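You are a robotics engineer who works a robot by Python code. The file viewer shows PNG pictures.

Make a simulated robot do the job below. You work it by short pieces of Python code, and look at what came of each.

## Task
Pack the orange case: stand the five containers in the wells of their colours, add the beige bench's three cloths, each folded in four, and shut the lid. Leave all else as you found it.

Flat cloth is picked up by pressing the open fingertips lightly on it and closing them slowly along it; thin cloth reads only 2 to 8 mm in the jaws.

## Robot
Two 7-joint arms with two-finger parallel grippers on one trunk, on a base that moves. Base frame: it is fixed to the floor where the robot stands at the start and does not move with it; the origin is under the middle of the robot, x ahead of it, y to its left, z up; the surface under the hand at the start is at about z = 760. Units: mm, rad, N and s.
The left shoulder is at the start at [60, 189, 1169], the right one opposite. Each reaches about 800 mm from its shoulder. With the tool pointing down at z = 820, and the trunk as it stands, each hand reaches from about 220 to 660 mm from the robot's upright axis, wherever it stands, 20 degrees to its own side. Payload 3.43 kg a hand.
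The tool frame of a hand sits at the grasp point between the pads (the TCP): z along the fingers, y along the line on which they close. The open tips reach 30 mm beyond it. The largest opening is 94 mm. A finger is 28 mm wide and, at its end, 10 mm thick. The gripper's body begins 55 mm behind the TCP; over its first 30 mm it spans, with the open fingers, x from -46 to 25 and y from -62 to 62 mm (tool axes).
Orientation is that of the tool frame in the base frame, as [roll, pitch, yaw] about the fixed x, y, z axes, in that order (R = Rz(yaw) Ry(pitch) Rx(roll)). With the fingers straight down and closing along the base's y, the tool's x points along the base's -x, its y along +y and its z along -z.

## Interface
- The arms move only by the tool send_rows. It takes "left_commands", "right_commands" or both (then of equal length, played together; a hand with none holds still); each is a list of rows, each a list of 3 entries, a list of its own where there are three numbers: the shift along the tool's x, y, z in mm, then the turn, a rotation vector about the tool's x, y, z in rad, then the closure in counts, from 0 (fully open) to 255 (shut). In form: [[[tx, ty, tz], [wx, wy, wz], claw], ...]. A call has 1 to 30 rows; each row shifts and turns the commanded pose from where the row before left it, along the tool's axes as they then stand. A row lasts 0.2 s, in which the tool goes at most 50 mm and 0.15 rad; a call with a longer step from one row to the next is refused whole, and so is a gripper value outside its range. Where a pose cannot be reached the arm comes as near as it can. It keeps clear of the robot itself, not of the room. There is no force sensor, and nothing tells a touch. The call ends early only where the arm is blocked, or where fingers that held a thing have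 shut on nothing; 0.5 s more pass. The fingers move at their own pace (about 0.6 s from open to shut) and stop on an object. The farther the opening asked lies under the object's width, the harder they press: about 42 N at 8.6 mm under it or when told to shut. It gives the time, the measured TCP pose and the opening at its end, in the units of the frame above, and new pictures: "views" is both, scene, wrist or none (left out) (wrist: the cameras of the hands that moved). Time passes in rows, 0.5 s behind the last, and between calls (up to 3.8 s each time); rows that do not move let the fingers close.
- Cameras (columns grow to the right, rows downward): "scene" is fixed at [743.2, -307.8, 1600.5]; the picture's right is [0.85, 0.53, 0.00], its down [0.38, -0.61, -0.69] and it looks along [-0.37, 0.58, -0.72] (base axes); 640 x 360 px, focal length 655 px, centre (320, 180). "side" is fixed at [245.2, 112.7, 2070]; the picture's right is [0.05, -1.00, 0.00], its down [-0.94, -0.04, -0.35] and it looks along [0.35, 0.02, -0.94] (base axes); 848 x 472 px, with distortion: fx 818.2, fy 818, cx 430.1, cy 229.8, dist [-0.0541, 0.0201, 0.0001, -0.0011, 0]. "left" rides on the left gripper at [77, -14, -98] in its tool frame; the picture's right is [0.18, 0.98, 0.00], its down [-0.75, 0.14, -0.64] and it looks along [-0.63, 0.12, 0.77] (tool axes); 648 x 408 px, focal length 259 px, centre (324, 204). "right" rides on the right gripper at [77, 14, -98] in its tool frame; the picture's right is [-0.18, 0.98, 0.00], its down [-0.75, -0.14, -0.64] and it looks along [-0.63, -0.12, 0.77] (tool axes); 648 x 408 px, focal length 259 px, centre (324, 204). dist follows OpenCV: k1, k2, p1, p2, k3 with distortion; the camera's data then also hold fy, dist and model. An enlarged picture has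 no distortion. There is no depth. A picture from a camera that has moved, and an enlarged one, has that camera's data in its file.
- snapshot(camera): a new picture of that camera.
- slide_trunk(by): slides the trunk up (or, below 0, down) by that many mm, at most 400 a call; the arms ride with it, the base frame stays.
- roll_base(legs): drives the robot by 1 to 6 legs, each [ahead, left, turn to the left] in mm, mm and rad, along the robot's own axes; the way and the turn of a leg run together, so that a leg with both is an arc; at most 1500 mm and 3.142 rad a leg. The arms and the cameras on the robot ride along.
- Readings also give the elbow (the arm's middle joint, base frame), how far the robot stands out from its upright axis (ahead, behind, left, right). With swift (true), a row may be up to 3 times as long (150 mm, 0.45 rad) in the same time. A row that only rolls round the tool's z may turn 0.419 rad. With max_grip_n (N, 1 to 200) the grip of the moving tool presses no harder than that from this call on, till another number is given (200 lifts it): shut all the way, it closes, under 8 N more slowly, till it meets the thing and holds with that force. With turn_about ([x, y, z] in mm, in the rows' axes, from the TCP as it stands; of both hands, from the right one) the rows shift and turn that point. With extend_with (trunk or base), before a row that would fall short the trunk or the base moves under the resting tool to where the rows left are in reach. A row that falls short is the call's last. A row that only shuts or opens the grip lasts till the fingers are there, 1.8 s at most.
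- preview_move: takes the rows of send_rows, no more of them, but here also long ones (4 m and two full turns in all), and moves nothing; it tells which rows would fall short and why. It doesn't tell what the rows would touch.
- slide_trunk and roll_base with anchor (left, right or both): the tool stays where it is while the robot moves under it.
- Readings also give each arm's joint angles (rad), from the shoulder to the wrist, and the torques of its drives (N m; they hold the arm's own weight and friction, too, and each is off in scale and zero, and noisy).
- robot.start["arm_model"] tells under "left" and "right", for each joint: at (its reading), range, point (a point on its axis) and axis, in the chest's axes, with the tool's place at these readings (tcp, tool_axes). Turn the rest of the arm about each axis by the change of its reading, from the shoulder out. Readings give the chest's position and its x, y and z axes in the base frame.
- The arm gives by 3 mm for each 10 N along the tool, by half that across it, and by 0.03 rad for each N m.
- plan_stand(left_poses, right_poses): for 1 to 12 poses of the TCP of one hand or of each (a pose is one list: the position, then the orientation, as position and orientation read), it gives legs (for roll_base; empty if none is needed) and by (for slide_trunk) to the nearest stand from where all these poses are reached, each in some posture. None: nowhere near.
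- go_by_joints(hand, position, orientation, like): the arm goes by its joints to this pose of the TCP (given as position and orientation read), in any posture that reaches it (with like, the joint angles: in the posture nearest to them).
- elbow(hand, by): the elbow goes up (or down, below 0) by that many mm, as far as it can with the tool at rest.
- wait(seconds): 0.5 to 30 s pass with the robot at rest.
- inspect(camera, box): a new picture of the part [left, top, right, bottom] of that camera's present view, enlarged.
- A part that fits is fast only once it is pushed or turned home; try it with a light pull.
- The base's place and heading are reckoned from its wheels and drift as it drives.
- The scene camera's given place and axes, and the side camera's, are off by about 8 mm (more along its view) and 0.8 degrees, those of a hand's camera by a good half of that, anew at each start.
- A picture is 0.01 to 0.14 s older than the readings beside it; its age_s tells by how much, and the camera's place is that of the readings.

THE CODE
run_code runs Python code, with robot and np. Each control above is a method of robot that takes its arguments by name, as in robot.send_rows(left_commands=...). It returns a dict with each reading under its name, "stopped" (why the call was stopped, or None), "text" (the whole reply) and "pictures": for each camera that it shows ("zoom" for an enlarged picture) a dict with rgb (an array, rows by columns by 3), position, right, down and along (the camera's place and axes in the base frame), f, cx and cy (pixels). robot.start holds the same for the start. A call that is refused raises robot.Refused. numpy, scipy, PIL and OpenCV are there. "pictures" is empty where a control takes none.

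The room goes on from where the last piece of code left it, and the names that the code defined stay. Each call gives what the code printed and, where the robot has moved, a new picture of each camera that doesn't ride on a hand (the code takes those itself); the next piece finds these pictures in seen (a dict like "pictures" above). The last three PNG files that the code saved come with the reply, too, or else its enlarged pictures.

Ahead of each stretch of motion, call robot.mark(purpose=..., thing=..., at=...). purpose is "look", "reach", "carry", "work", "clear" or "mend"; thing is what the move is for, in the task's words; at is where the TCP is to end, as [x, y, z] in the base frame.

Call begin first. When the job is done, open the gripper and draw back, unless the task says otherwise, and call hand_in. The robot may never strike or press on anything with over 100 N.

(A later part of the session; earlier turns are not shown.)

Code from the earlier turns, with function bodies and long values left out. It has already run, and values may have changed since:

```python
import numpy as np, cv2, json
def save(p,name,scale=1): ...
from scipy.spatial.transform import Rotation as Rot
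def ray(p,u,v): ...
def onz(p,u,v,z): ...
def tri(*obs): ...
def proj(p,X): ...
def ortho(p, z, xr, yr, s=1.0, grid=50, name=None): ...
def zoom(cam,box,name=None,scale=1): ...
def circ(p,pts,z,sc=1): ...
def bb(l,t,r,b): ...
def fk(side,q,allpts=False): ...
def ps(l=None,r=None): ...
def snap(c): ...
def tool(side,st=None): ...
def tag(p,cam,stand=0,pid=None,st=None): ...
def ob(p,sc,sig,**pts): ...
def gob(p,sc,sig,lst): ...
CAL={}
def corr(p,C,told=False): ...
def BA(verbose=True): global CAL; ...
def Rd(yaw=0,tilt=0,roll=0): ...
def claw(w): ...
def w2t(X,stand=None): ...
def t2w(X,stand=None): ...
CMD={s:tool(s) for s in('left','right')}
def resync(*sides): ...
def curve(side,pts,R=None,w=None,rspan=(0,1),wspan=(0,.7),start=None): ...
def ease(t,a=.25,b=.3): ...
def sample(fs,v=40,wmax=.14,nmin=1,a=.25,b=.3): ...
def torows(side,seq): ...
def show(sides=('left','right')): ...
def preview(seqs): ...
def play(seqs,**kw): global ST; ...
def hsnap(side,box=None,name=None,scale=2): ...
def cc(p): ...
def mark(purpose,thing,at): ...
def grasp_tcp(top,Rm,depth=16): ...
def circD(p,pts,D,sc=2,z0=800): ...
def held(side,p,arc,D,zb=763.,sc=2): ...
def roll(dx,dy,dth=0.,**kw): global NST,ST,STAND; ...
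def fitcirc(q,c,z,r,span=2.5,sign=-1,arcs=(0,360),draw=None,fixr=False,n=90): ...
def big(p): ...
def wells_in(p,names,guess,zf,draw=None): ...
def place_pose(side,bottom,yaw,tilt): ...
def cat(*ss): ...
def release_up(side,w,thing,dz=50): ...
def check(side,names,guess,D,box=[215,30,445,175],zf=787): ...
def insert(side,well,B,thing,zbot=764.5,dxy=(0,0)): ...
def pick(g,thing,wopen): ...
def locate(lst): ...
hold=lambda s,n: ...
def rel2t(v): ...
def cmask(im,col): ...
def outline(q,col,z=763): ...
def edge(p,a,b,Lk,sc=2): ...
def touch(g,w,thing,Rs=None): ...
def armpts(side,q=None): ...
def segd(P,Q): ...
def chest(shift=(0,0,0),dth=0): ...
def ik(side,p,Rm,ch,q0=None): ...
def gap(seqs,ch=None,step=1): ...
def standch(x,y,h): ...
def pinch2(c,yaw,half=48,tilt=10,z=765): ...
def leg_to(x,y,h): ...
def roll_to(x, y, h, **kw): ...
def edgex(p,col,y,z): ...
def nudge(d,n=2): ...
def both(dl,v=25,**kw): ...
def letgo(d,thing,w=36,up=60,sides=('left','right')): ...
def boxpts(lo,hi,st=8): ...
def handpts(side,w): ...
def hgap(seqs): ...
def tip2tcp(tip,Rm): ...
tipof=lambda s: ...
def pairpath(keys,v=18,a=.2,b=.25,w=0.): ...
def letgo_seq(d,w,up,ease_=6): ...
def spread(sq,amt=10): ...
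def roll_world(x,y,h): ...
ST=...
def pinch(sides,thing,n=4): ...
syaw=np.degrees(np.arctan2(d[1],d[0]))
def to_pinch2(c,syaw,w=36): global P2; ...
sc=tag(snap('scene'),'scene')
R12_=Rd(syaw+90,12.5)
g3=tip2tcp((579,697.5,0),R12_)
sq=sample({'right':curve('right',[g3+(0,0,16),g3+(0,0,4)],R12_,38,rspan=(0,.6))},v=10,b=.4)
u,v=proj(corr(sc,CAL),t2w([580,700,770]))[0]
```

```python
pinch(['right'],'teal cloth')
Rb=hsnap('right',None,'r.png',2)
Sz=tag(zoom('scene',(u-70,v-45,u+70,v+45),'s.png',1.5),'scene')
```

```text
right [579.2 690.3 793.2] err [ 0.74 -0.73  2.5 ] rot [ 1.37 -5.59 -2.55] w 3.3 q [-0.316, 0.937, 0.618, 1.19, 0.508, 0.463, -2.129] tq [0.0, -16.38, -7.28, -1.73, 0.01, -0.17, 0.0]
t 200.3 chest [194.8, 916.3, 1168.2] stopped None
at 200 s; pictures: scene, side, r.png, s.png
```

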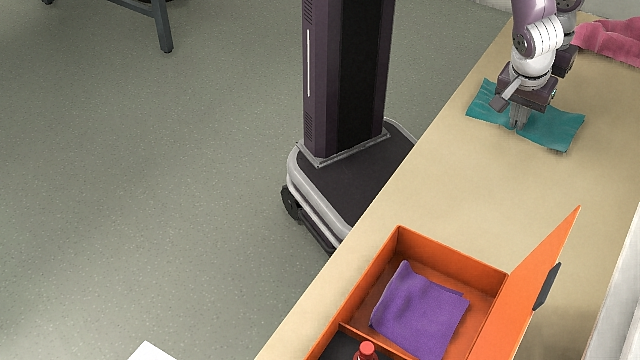

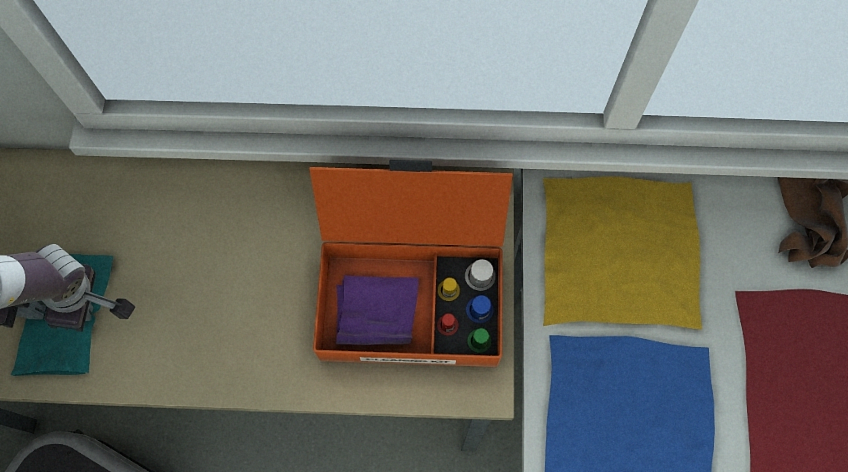

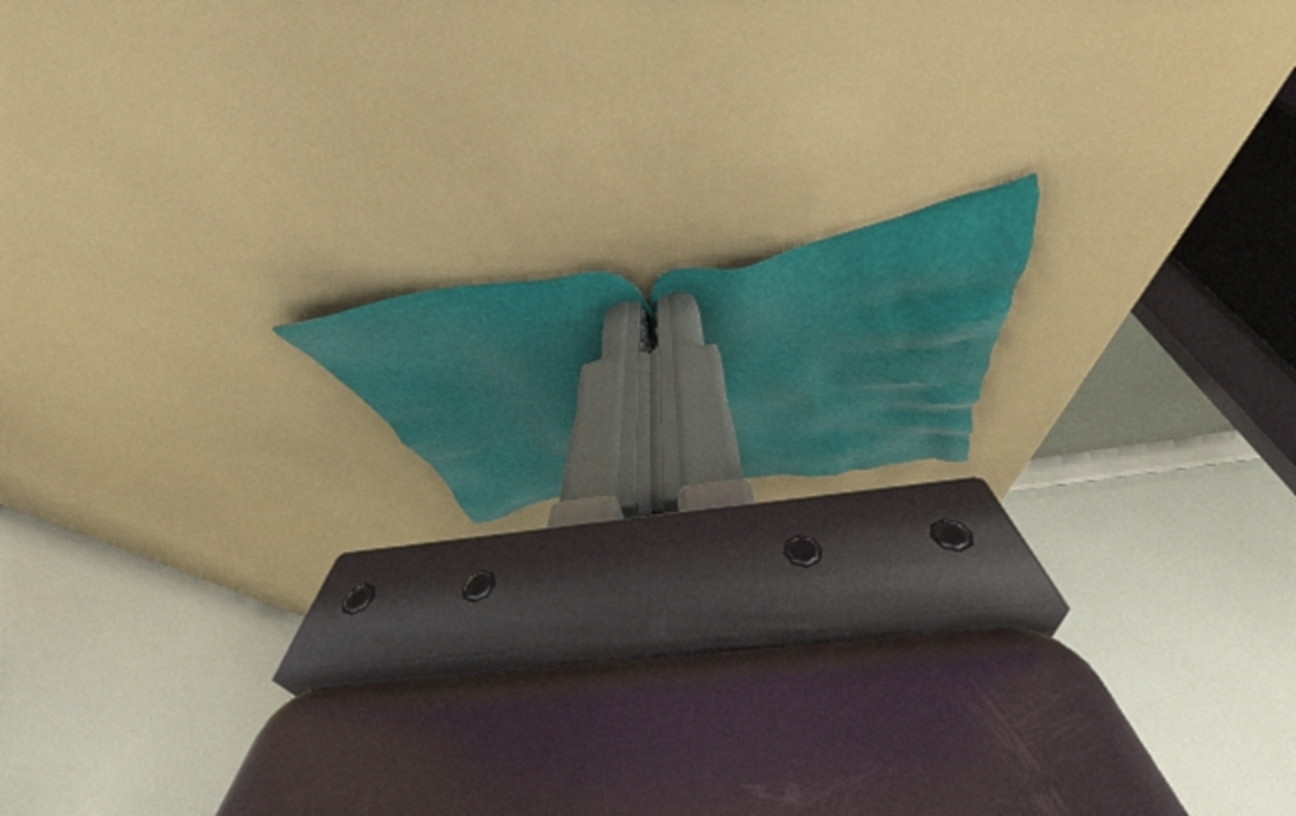

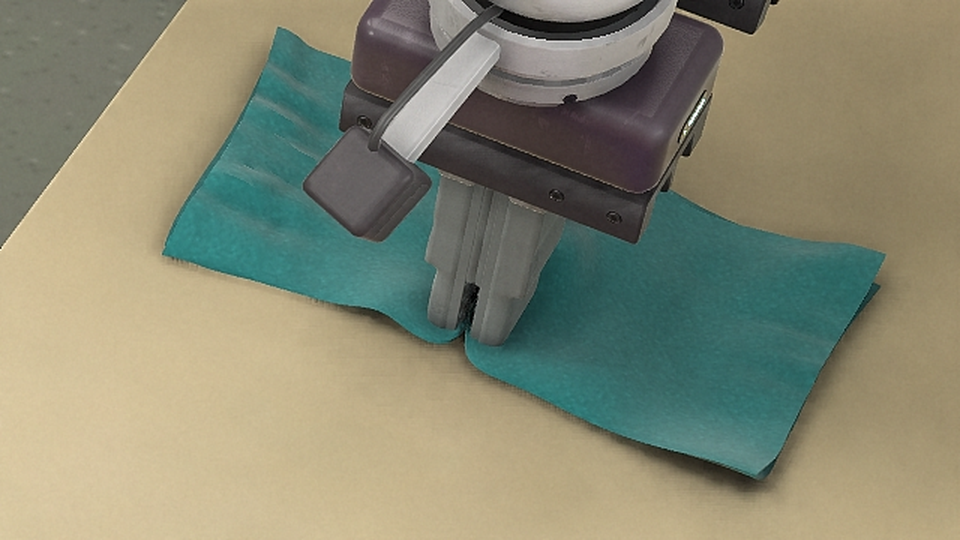

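```python
sq=both([(0,0,50),(0,0,200)],v=30);gap(sq);hgap(sq);preview(sq)
```

```text
arm gap 129 129 129 129 129 129 129 129 129 q [-0.3, 0.49, 0.15, 2.0, 0.23, 0.42, -1.06] [-0.32, 0.47, 0.49, 1.47, 0.32, 0.76, -1.9]
hand gap 13 13 13 13 13 13 13 13 13
case gap 275 280 287 296 308 319 323 326 328
9 rows: every row is in reach
at 200 s; pictures: scene, side
```

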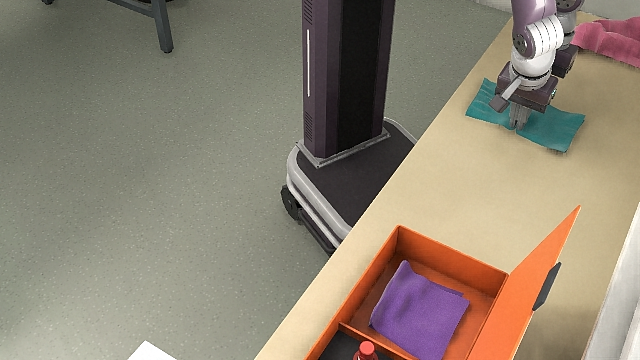

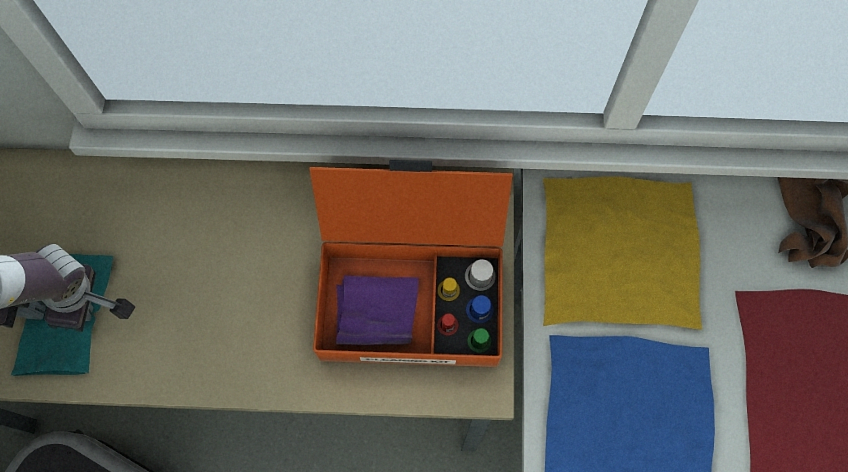

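```python
def pairpose(Mw,lean,yaw,stand):
    """poses of both hands in the frame of the present chest, if the base stood at world 'stand' and the mid-tip were at world Mw"""
    M0=(tipof('left')+tipof('right'))/2;d=tipof('left')-tipof('right');a0=np.arctan2(-d[0],d[1])
    bx,by,bh=ST['robot x, y, heading'];Rz=lambda a:Rot.from_rotvec([0,0,a]).as_matrix()
    G=Rz(bh-stand[2]);M=np.r_[bx,by,0]+G@(np.array(Mw,float)-np.r_[stand[:2],0])
    H=G@Rz(np.radians(yaw))@Rot.from_rotvec([0,-np.radians(lean),0]).as_matrix()@Rz(-a0)
    return {s:(M+H@(CMD[s][0]-M0),H@CMD[s][1],0.) for s in CMD}
def teststand(stand,keys):
    q={s:np.array(ST[s+'_joint angles']) for s in CMD};ch=chest();out=[]
    K=np.array(keys,float);K=np.array([[np.interp(t,np.arange(len(K)),K[:,j]) for j in range(4)] for t in np.arange(0,len(K)-.99,.5)])
    for k in K:
        P=pairpose(k[:3],k[3],0,stand);pts={}
        for s in CMD:q[s],er,pts[s]=ik(s,P[s][0],P[s][1],ch,q[s])
        out.append((int(segd(pts['left'][:7],pts['right'][:7])[0]),round(q['left'][5],2),round(q['right'][5],2),round(q['left'][3],1),round(q['right'][3],1)))
    print(stand,' '.join('%d|%.2f,%.2f'%o[:3] for o in out[::2]),'elbow min',min(o[3] for o in out),min(o[4] for o in out),np.round(q['left'],2),np.round(q['right'],2))
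keys=[(605,213,960,0),(650,213,935,8),(673,213,880,9),(610,213,861,7),(580,213,831,4),(555,213,790,0)]
for st in [(120,350,-.25),(150,330,-.25),(130,400,-.4),(140,280,-.15),(160,213,0),(100,213,0),(130,350,-.35)]: teststand(st,keys)
```

```text
(120, 350, -0.25) 129|0.69,0.86 129|0.54,0.72 129|0.47,0.67 129|0.33,0.52 129|0.29,0.48 129|0.29,0.47 elbow min 1.3 1.0 [-0.39  0.85  0.55  1.39  0.35  0.29 -1.28] [-0.18  0.84  0.65  1.24  0.49  0.47 -2.07]
(150, 330, -0.25) 129|0.60,0.77 129|0.44,0.62 129|0.36,0.57 129|0.23,0.44 129|0.20,0.40 129|0.21,0.39 elbow min 1.4 1.2 [-0.39  0.73  0.71  1.45  0.49  0.21 -1.42] [-0.23  0.74  0.74  1.33  0.6   0.39 -2.14]
(130, 400, -0.4) 129|0.66,0.95 129|0.51,0.81 129|0.44,0.78 129|0.31,0.62 129|0.27,0.58 129|0.26,0.56 elbow min 1.3 0.9 [-0.35  0.83  0.57  1.4   0.35  0.26 -1.17] [-0.22  0.92  0.58  1.16  0.41  0.56 -2.09]
(140, 280, -0.15) 129|0.63,0.73 129|0.46,0.58 129|0.39,0.52 129|0.25,0.39 129|0.22,0.36 129|0.23,0.36 elbow min 1.4 1.2 [-0.36  0.74  0.69  1.46  0.5   0.23 -1.56] [-0.25  0.71  0.78  1.34  0.66  0.36 -2.08]
(160, 213, 0) 129|0.61,0.61 129|0.44,0.45 129|0.37,0.38 129|0.23,0.28 129|0.20,0.27 129|0.21,0.28 elbow min 1.5 1.4 [-0.37  0.68  0.76  1.48  0.57  0.21 -1.78] [-0.29  0.56  0.98  1.35  0.85  0.28 -2.1 ]
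(100, 213, 0) 129|0.76,0.75 129|0.60,0.60 129|0.55,0.54 129|0.39,0.41 129|0.35,0.38 129|0.34,0.38 elbow min 1.2 1.1 [-0.31  0.87  0.53  1.38  0.35  0.34 -1.6 ] [-0.25  0.78  0.71  1.28  0.6   0.38 -1.88]
(130, 350, -0.35) 129|0.62,0.88 129|0.46,0.74 129|0.38,0.70 129|0.25,0.55 129|0.22,0.51 129|0.22,0.50 elbow min 1.4 1.0 [-0.31  0.76  0.67  1.44  0.46  0.22 -1.37] [-0.28  0.87  0.62  1.21  0.47  0.5  -2.04]
at 200 s; pictures: none, as the robot has not moved
```

```python
CST=(120,350,-.25)
def liftto(stand,Mw=(605,213,962)):
    P=pairpose(Mw,0,0,stand);M0=(tipof('left')+tipof('right'))/2
    M1=np.mean([P[s][0]+30*P[s][1][:,2] for s in CMD],0);G=Rot.from_matrix(P['left'][1]@CMD['left'][1].T).as_rotvec()
    D=M1-M0;Q=np.array([[0,0,0,0],[0,0,60,0],[0,0,140,0],[*D[:2]*.35,D[2]-12,.35],[*D,1]],float)
    for _ in range(4):
        T=[Q[0]]
        for i in range(len(Q)-1):
            if i>0:T.append(.75*Q[i]+.25*Q[i+1])
            if i<len(Q)-2:T.append(.25*Q[i]+.75*Q[i+1])
        Q=np.array(T+[Q[-1]])
    dd=np.r_[0,np.cumsum(np.linalg.norm(np.diff(Q[:,:3],axis=0),axis=1)+1e-9)];dd/=dd[-1]
    def mk(s):
        p0,R0=CMD[s]
        def f(t):
            k=np.array([np.interp(t,dd,Q[:,j]) for j in range(4)]);H=Rot.from_rotvec(G*k[3]).as_matrix()
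            return M0+k[:3]+H@(p0-M0),H@R0,0.
        return f
    print('shift',D,'turn',np.degrees(G))
    return sample({s:mk(s) for s in CMD},v=26)
sq=liftto(CST);gap(sq);hgap(sq);preview(sq)
mark('work','teal cloth',sq['right'][-1][0]);play(sq)
Rb=hsnap('right',None,'r.png',1.5);Lb=hsnap('left',None,'l.png',1.5)
u,v=proj(corr(sc,CAL),t2w(tipof('right')-(0,0,50)))[0]
Sz=tag(zoom('scene',(min(u-90,460),max(0,v-60),min(u+90,640),max(0,v-60)+120),'s.png',1.5),'scene')
```

```text
shift [ 43.99 -70.14 201.43] turn [  0.    -0.   -10.06]
arm gap 129 129 129 129 129 129 129 129 129 129 129 129 129 q [-0.32, 0.74, 0.04, 1.64, 0.17, 0.66, -1.14] [-0.19, 0.63, 0.4, 1.29, 0.29, 0.86, -1.81]
hand gap 13 13 13 13 13 13 13 13 13 13 13 13 13
case gap 274 277 282 289 297 307 315 311 303 289 277 269 265
13 rows: every row is in reach
left [635.9 703.1 990.9] err [ 0.35  0.27 -0.03] rot [ 1.7  -2.08  2.9 ] w 2.4 q [-0.325, 0.749, 0.0, 1.679, 0.166, 0.653, -1.134] tq [0.54, -12.48, -8.01, -2.81, 0.04, -0.06, -0.08]
right [614.8 621.  992.1] err [-0.19 -1.11 -0.03] rot [ 6.04 -0.01 -3.35] w 2.1 q [-0.183, 0.609, 0.415, 1.29, 0.295, 0.859, -1.819] tq [-0.27, -20.66, -10.7, -3.52, 0.18, -0.02, -0.03]
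t 203.4 chest [196.2, 915.5, 1168.1] stopped None
at 204 s; pictures: scene, side, r.png, l.png, s.png
```

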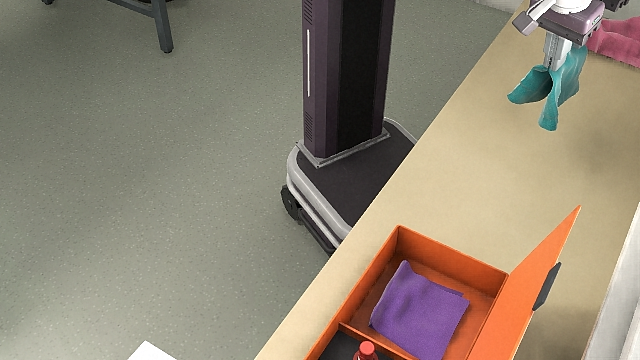

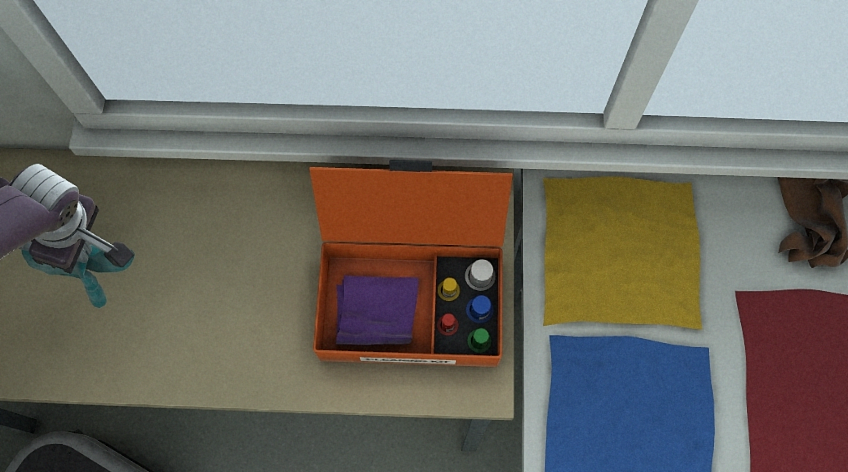

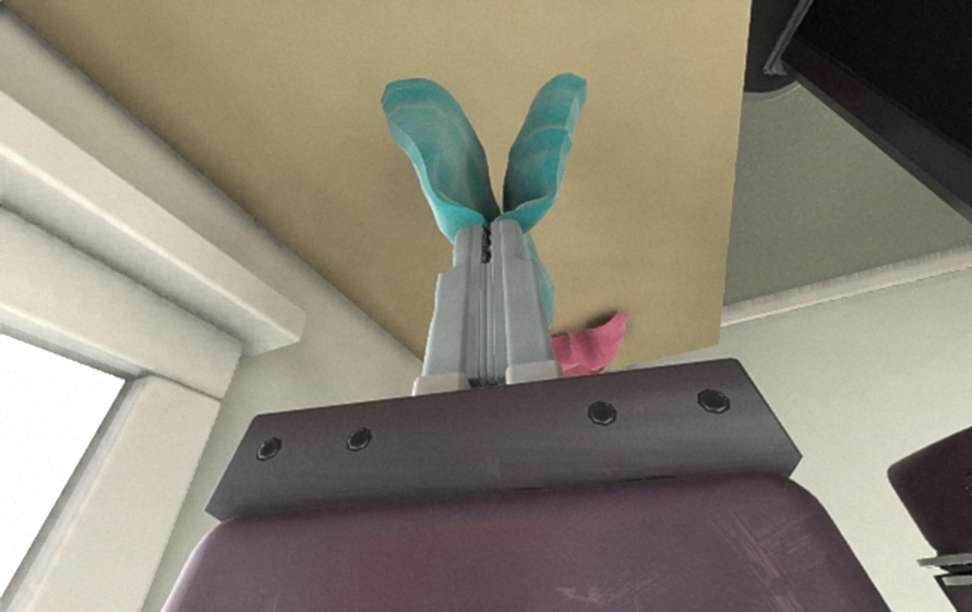

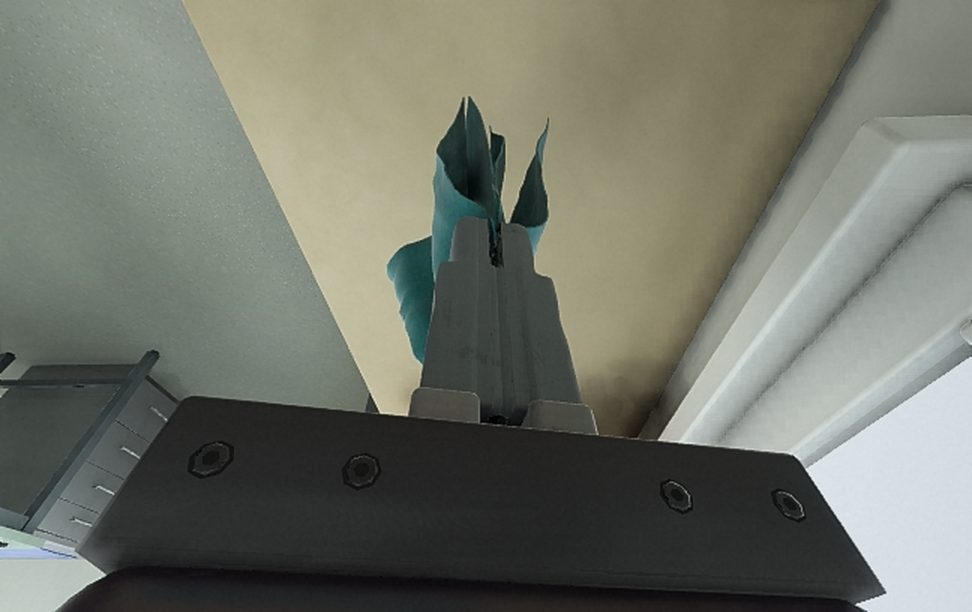

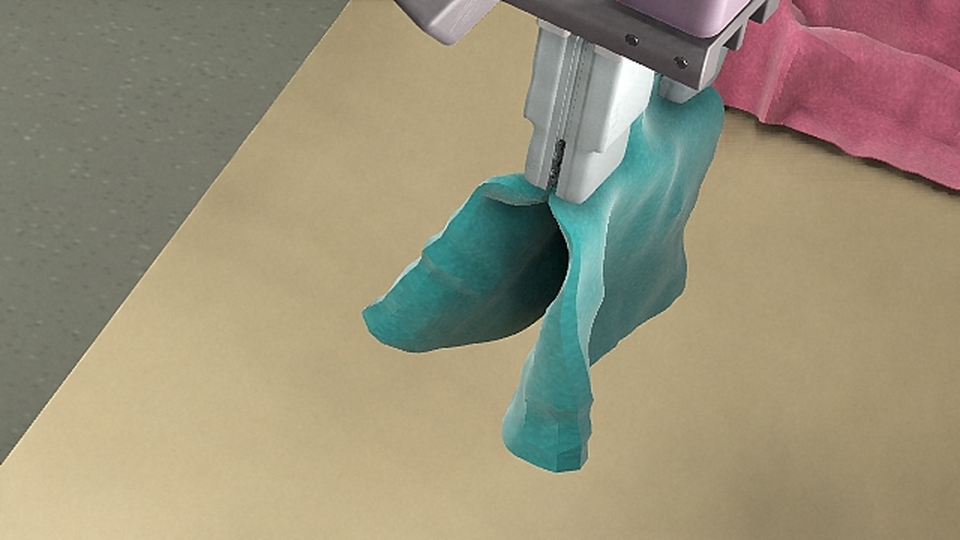

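```python
keys=[(535,218,962,0),(470,218,930,0),(500,218,890,0),(560,218,868,2),(600,218,830,3),(625,218,797,4),(648,218,784,4)]
for st in [(50,355,-.25),(70,355,-.25),(30,355,-.25),(60,310,-.16)]: teststand(st,keys)
u,v=proj(corr(sc,CAL),[600,213,780])[0]
Sp=tag(zoom('scene',(u-75,v-55,u+75,min(360,v+50)),'s.png',1.5),'scene')
Sq=tag(zoom('side',(310,235,450,370),'t.png',1.2),'side')
```

```text
(50, 355, -0.25) 129|0.65,0.86 129|0.43,0.64 129|0.42,0.64 129|0.48,0.71 129|0.52,0.77 129|0.55,0.83 129|0.64,0.96 elbow min 1.0 0.6 [-0.22  1.43 -0.06  1.02  0.13  0.64 -1.21] [-0.2   1.6  -0.04  0.57  0.27  0.96 -1.77]
(70, 355, -0.25) 129|0.61,0.81 129|0.39,0.60 129|0.37,0.59 129|0.43,0.65 129|0.46,0.70 129|0.48,0.74 129|0.55,0.84 elbow min 1.1 0.7 [-0.24  1.35 -0.02  1.14  0.14  0.55 -1.21] [-0.2   1.39  0.2   0.68  0.3   0.84 -1.81]
(30, 355, -0.25) 129|0.70,0.91 129|0.48,0.69 129|0.47,0.69 129|0.54,0.77 129|0.59,0.86 129|0.63,0.95 128|0.74,0.96 elbow min 0.9 0.6 [-0.21  1.52 -0.11  0.88  0.12  0.74 -1.21] [-0.2   1.71 -0.22  0.61  0.27  0.96 -1.76]
(60, 310, -0.16) 129|0.63,0.77 129|0.40,0.56 129|0.39,0.55 129|0.45,0.61 129|0.49,0.66 129|0.51,0.69 129|0.60,0.78 elbow min 1.1 0.7 [-0.25  1.38 -0.04  1.09  0.15  0.6  -1.3 ] [-0.19  1.33  0.24  0.73  0.31  0.78 -1.75]
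at 204 s; pictures: s.png, t.png
```

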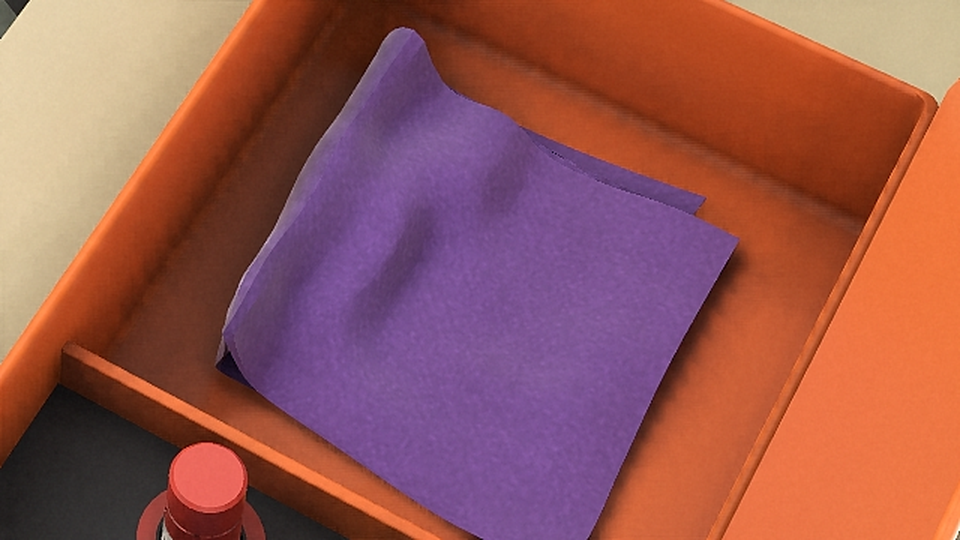

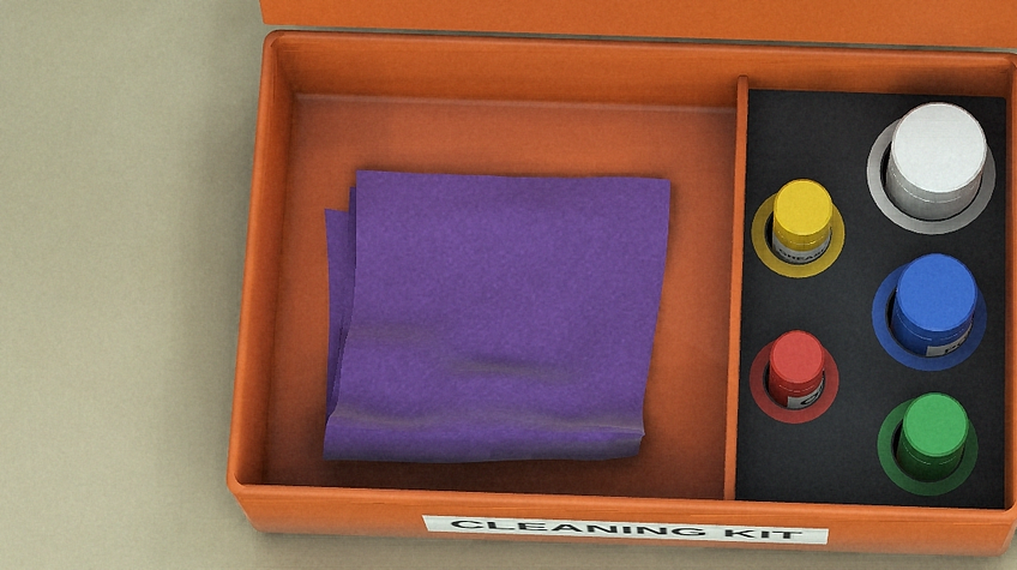

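```python
tgt=(90,345,-.23)
mark('carry','teal cloth',w2t([570,178,992]))
roll_world(*tgt);show()
Rb=hsnap('right',None,'r.png',2);Lb=hsnap('left',None,'l.png',2)
for nm,p in(('R',Rb),('L',Lb)):
    print(nm,{k[2:]:(proj(corr(p,CAL),CAL[k])[0]*2).round().tolist() for k in CAL if k.startswith('X_') and 0<proj(corr(p,CAL),CAL[k])[0][0]<648 and 0<proj(corr(p,CAL),CAL[k])[0][1]<300 and (CAL[k]-corr(p,CAL)['position'])@corr(p,CAL)['along']>0})
print(t2w((tipof('left')+tipof('right'))/2))
```

```text
base [ 98.   351.1   -0.26] stopped None t 207.8
heading -0.262
left [575.7 246.2 991.4] err [0. 0. 0.] rot [0. 0. 0.] w 2.4 q [-0.326, 0.747, 0.0, 1.681, 0.166, 0.651, -1.133] tq [0.27, -11.72, -8.58, -3.42, 0.05, 0.08, -0.07]
right [574.6 161.4 992.2] err [0. 0. 0.] rot [0. 0. 0.] w 2.1 q [-0.183, 0.609, 0.417, 1.29, 0.295, 0.857, -1.819] tq [0.68, -19.24, -11.22, -3.91, 0.09, 0.1, 0.01]
t 207.8 chest [98.9, 351.1, 1168.2] stopped None
R {'pFL': [624.0, 505.0], 'tFR': [629.0, 509.0], 'tFL': [656.0, 577.0], 'blue': [605.0, 547.0], 'white': [580.0, 599.0], 'k1': [630.0, 593.0], 'k3': [729.0, 599.0], 'k4': [697.0, 587.0], 'pFR': [564.0, 386.0], 'lidHL': [518.0, 363.0], 'divF': [380.0, 33.0], 'pNL': [820.0, 483.0], 'pNR': [842.0, 346.0], 'tNR': [822.0, 493.0], 'labL': [782.0, 193.0], 'tNL': [804.0, 562.0]}
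L {'lidHL': [965.0, 66.0], 'divF': [771.0, 359.0], 'labL': [510.0, 129.0], 'bNR': [425.0, 395.0], 'yNL': [595.0, 452.0], 'blFL': [576.0, 457.0], 'lidHR': [736.0, 484.0], 'wRed': [599.0, 345.0], 'wWhite': [698.0, 408.0], 'wBlue': [626.0, 399.0], 'wGreen': [561.0, 390.0], 'wYellow': [680.0, 356.0]}
[581.08 212.36 962.28]
at 208 s; pictures: scene, side, r.png, l.png
```

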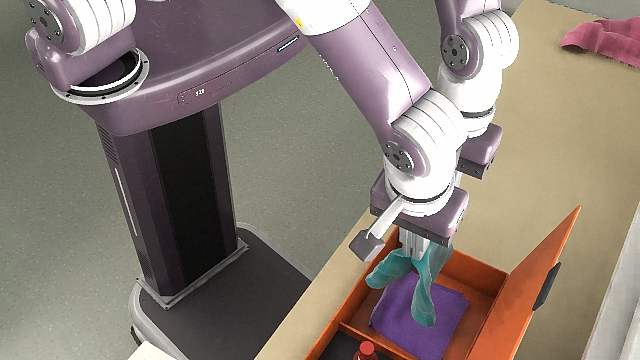

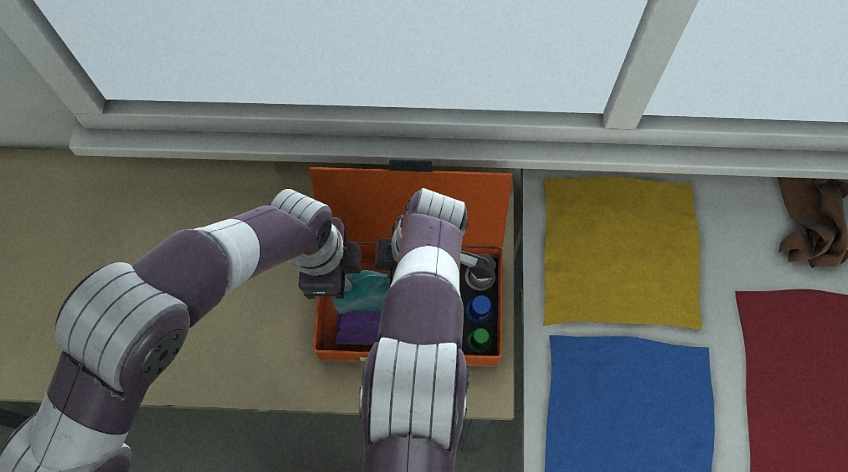

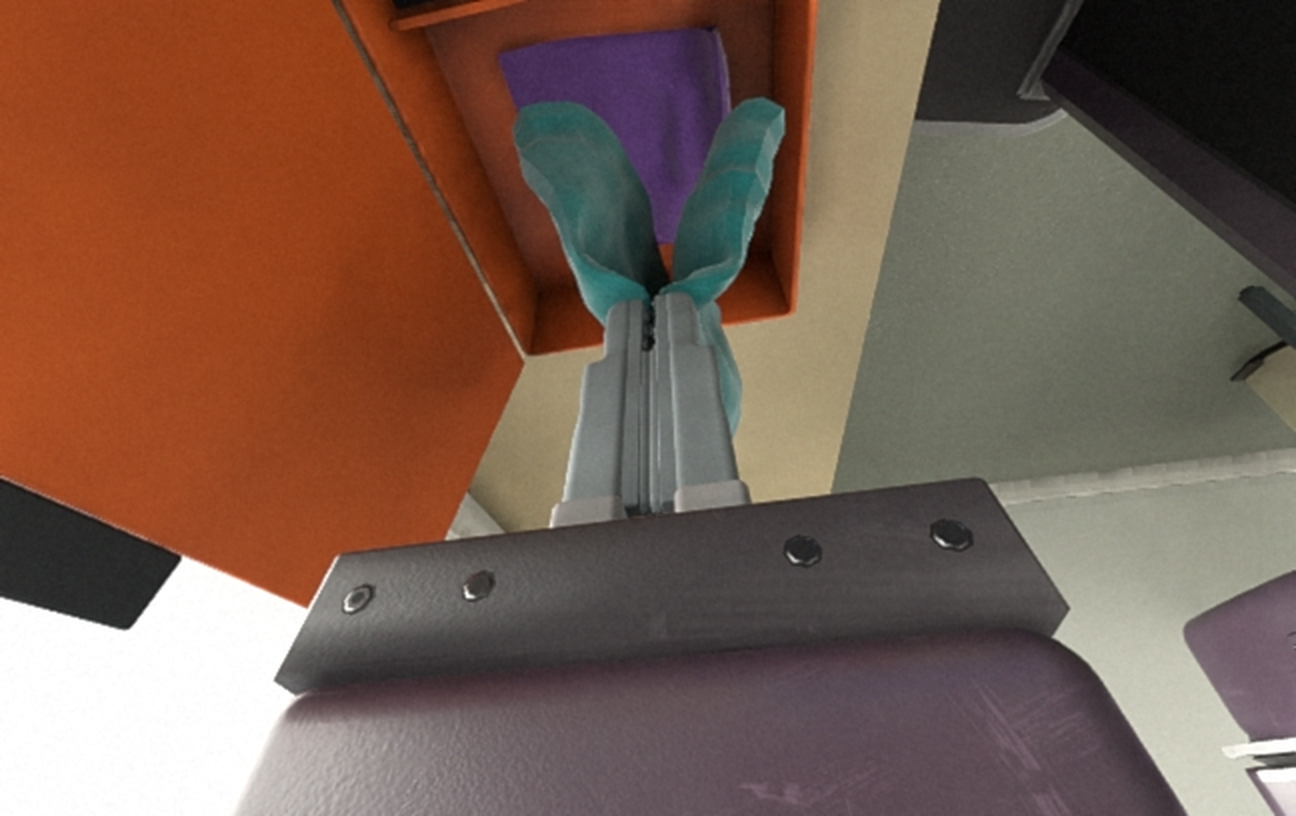

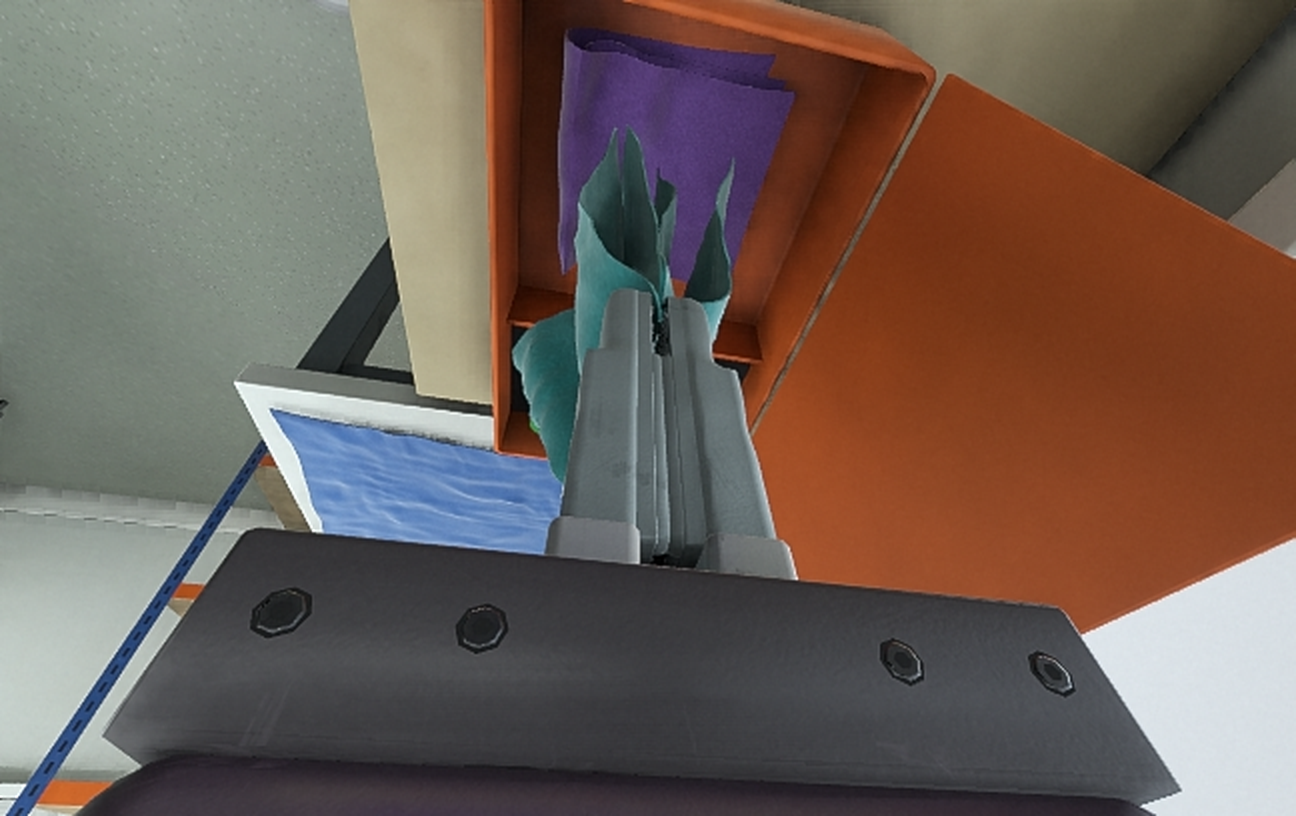

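```python
print({n:CAL['X_'+n] for n in('lidHL','divF','bNR')})
locate([(Rb,2,'lidHL',524,363),(Rb,2,'divF',391,24),(Lb,2,'lidHL',947,73),(Lb,2,'divF',762,361),(Lb,2,'bNR',418,395)])
print('mid tip',t2w((tipof('left')+tipof('right'))/2),t2w(tipof('left')),t2w(tipof('right')))
u,v=proj(corr(sc,CAL),t2w(tipof('right')-(0,0,50)))[0]
Sz=tag(zoom('scene',(u-75,v-55,u+75,v+55),'s.png',1.5),'scene')
```

```text
{'lidHL': array([692.77, 304.91, 832.7 ]), 'divF': array([687.65, 122.23, 803.28]), 'bNR': array([433.78, -11.7 , 759.82])}
stand 9 [ 6.53 -8.61] 0.0376 res [ 0.03 -1.85 -0.67 -0.6   0.51 -1.29 -0.58 -0.18 -0.24  0.13] true base [104.53 342.49   0.  ] -0.22444269259325622
mid tip [586.91 214.69 962.28] [585.93 251.96 961.62] [587.88 177.43 962.94]
at 208 s; pictures: s.png
```

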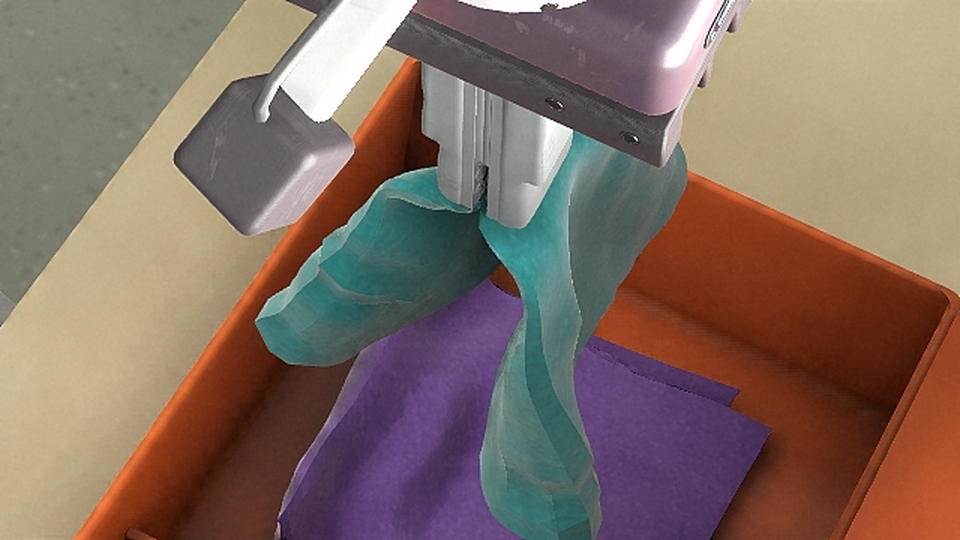

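```python
W=lambda p:corr(p,CAL)
print(tri((W(Rb),775/2,102/2),(W(Sz),258/1.5,320/1.5),(W(Lb),513/2,350/2)))
print(tri((W(Rb),545/2,100/2),(W(Sz),555/1.5,545/1.5)))
for uv in[(615,128),(630,128),(660,172),(733,158)]: print(onz(W(Lb),uv[0]/2,uv[1]/2,848))
```

```text
(array([534.28, 157.4 , 870.67]), [2.8, 2.2, 0.9])
(array([626.39, 152.42, 843.42]), [3.8, 3.8])
[567.97 263.05 848.  ]
[573.81 264.25 848.  ]
[589.16 249.87 848.  ]
[617.41 261.51 848.  ]
at 208 s; pictures: none, as the robot has not moved
```

```python
sq=pairpath([(520,217,968,0),(455,217,966,0),(450,217,915,0),(468,217,896,0),(520,217,886,0),(572,217,860,0)],v=20)
gap(sq,step=2);hgap(sq);preview(sq)
```

```text
arm gap 131 131 131 131 131 131 131 131 131 131 q [-0.34, 0.91, 0.11, 1.64, 0.25, 0.42, -1.25] [-0.19, 0.75, 0.53, 1.26, 0.38, 0.63, -1.91]
hand gap 14 14 14 14 14 14 14 14 14 14 14 14 14 14 14 14 14 14 14
case gap 115 125 133 132 132 132 133 130 116 98 79 64 55 50 44 43 45 42 41
19 rows: every row is in reach
at 208 s; pictures: scene, side
```

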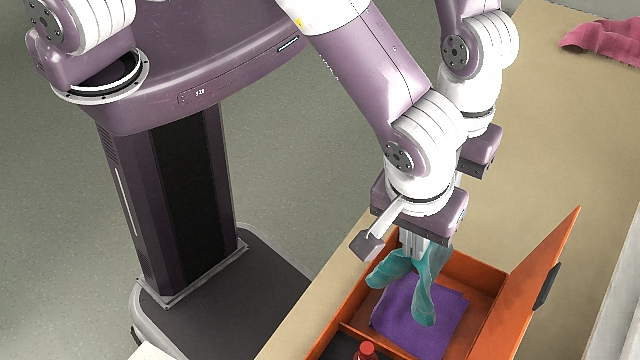

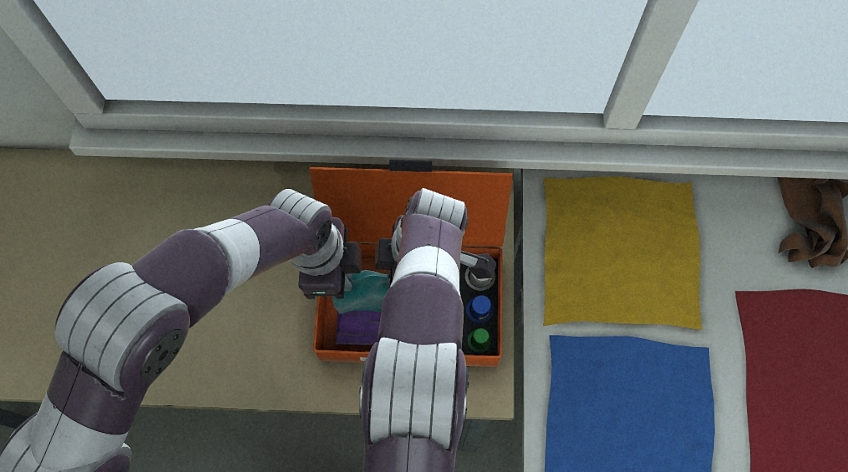

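```python
mark('carry','teal cloth',w2t([646,175,815]));play(sq)
Rb=hsnap('right',None,'r.png',1.5);Lb=hsnap('left',None,'l.png',1.5)
u,v=proj(corr(sc,CAL),[560,200,830])[0]
Sz=tag(zoom('scene',(u-75,v-55,u+75,min(360,v+55)),'s.png',1.5),'scene')
```

```text
left [562.6 248.  889.1] err [ 0.64 -1.04 -0.02] rot [ 3.1   2.02 -0.16] w 2.4 q [-0.337, 0.892, 0.15, 1.623, 0.248, 0.422, -1.244] tq [0.32, -13.1, -8.12, -2.15, -0.01, -0.08, 0.0]
right [559.  163.3 889.7] err [ 0.35 -1.   -0.22] rot [ 1.23  4.02 -0.97] w 2.1 q [-0.187, 0.745, 0.546, 1.255, 0.382, 0.637, -1.902] tq [-0.14, -21.18, -10.16, -2.79, 0.22, 0.01, -0.05]
t 212.3 chest [99.6, 349.5, 1168.1] stopped None
at 213 s; pictures: scene, side, r.png, l.png, s.png
```

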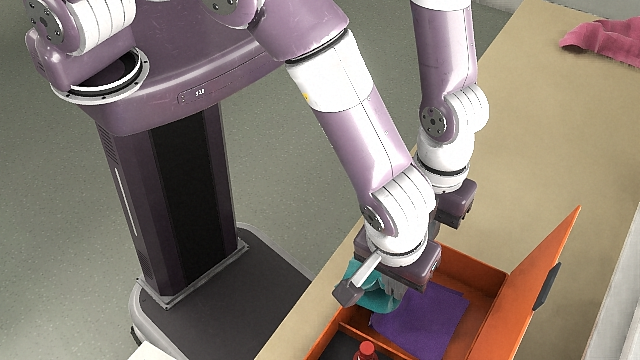

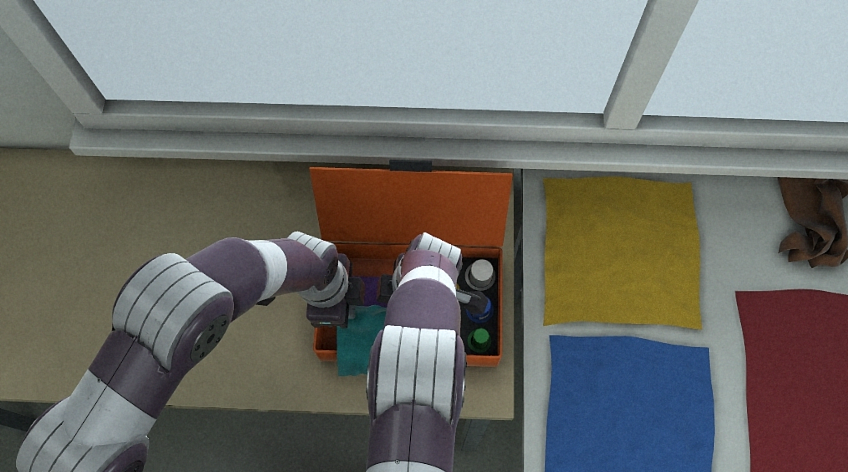

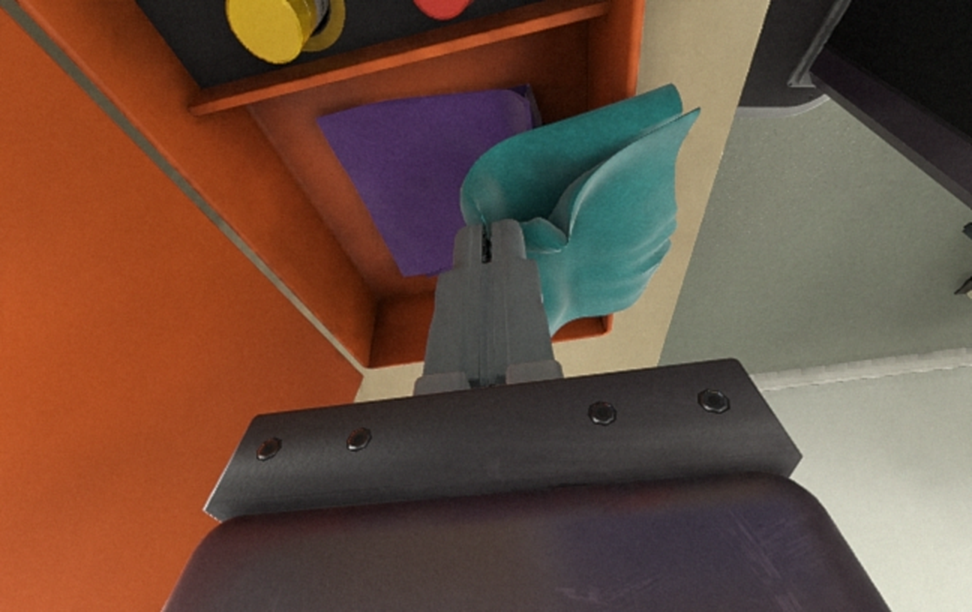

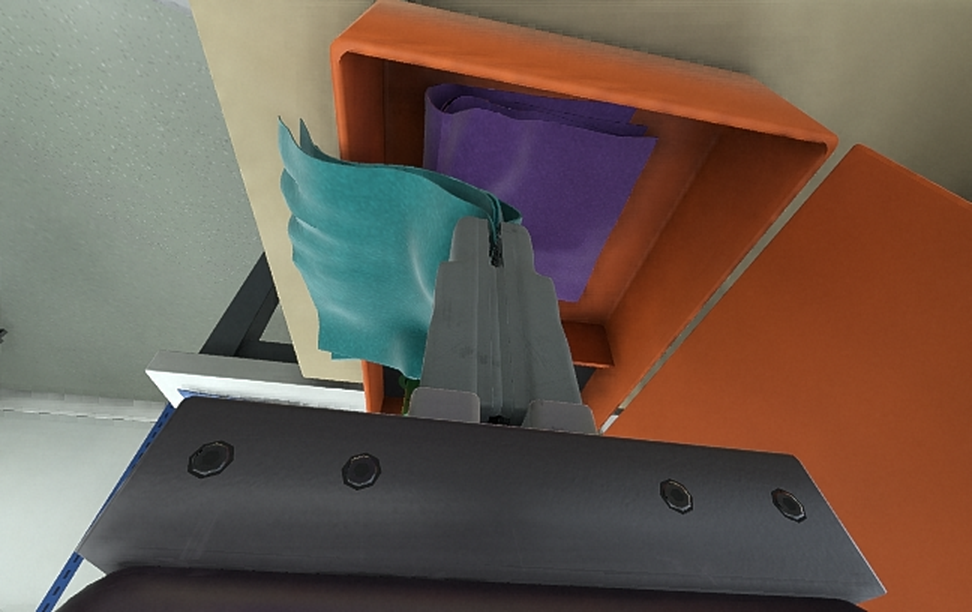

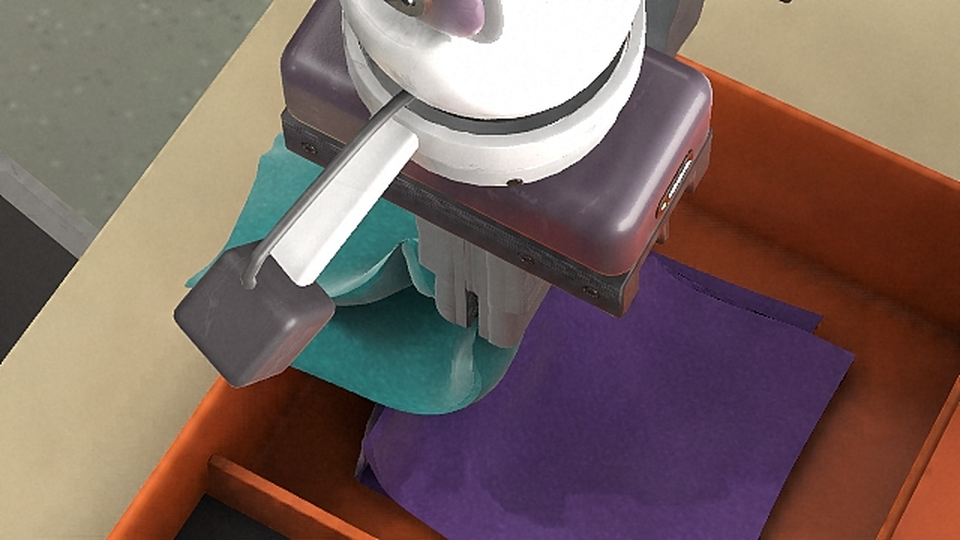

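```python
sq=pairpath([(602,217,836,1),(628,217,810,3),(646,217,790,4)],v=12)
gap(sq,step=2);hgap(sq);preview(sq)
CM0=dict(CMD);CMD.update({s:sq[s][-1][:2] for s in CMD})
s2=spread(letgo_seq(w2t([1,0,0])-w2t([0,0,0]),18,90,4));hgap(s2);CMD.update(CM0)
```

```text
arm gap 131 131 131 131 131 131 q [-0.27, 1.21, 0.09, 1.29, 0.18, 0.44, -1.25] [-0.19, 1.15, 0.39, 0.89, 0.36, 0.68, -1.87]
hand gap 14 14 14 14 14 14 14 14 14 14 14
case gap 39 36 34 32 31 31 30 28 24 18 16
11 rows: every row is in reach
hand gap 14 14 14 14 18 22 26 30 34
case gap 14 13 13 14 17 19 30 35 36
at 213 s; pictures: scene, side
```

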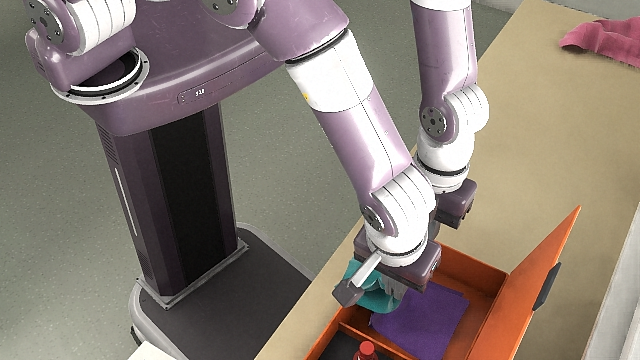

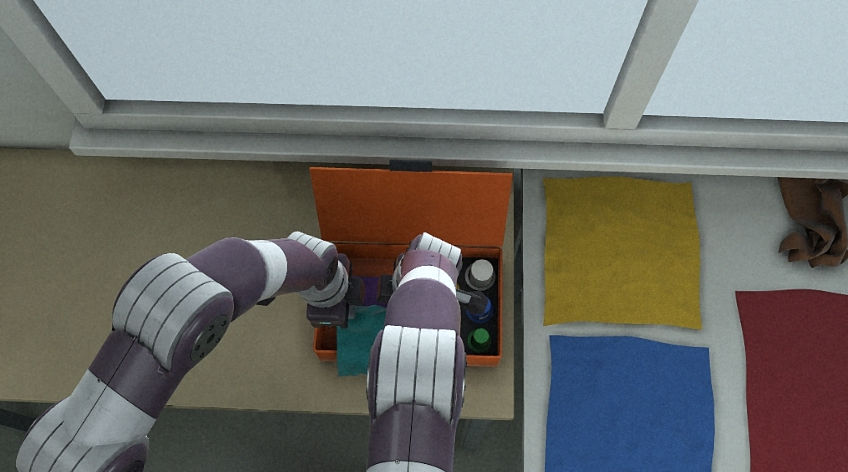

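```python
mark('carry','teal cloth',sq['right'][-1][0]);play(sq)
Rb=hsnap('right',None,'r.png',1.5);Lb=hsnap('left',None,'l.png',1.5)
u,v=proj(corr(sc,CAL),[590,200,800])[0]
Sz=tag(zoom('scene',(u-75,v-60,u+75,min(360,v+50)),'s.png',1.5),'scene')
```

```text
left [635.1 245.5 819.1] err [ 1.22 -0.84  0.05] rot [ 1.16  4.23 -0.89] w 2.4 q [-0.271, 1.201, 0.099, 1.285, 0.175, 0.445, -1.244] tq [0.32, -14.82, -8.61, -2.45, 0.03, -0.15, -0.06]
right [631.  160.2 819.2] err [ 0.49 -1.4  -0.64] rot [4.41 2.34 1.89] w 2.1 q [-0.19, 1.152, 0.396, 0.88, 0.367, 0.681, -1.88] tq [0.08, -24.26, -10.56, -3.26, 0.23, -0.08, -0.06]
t 215.0 chest [100.1, 349.4, 1168.1] stopped None
at 215 s; pictures: scene, side, r.png, l.png, s.png
```

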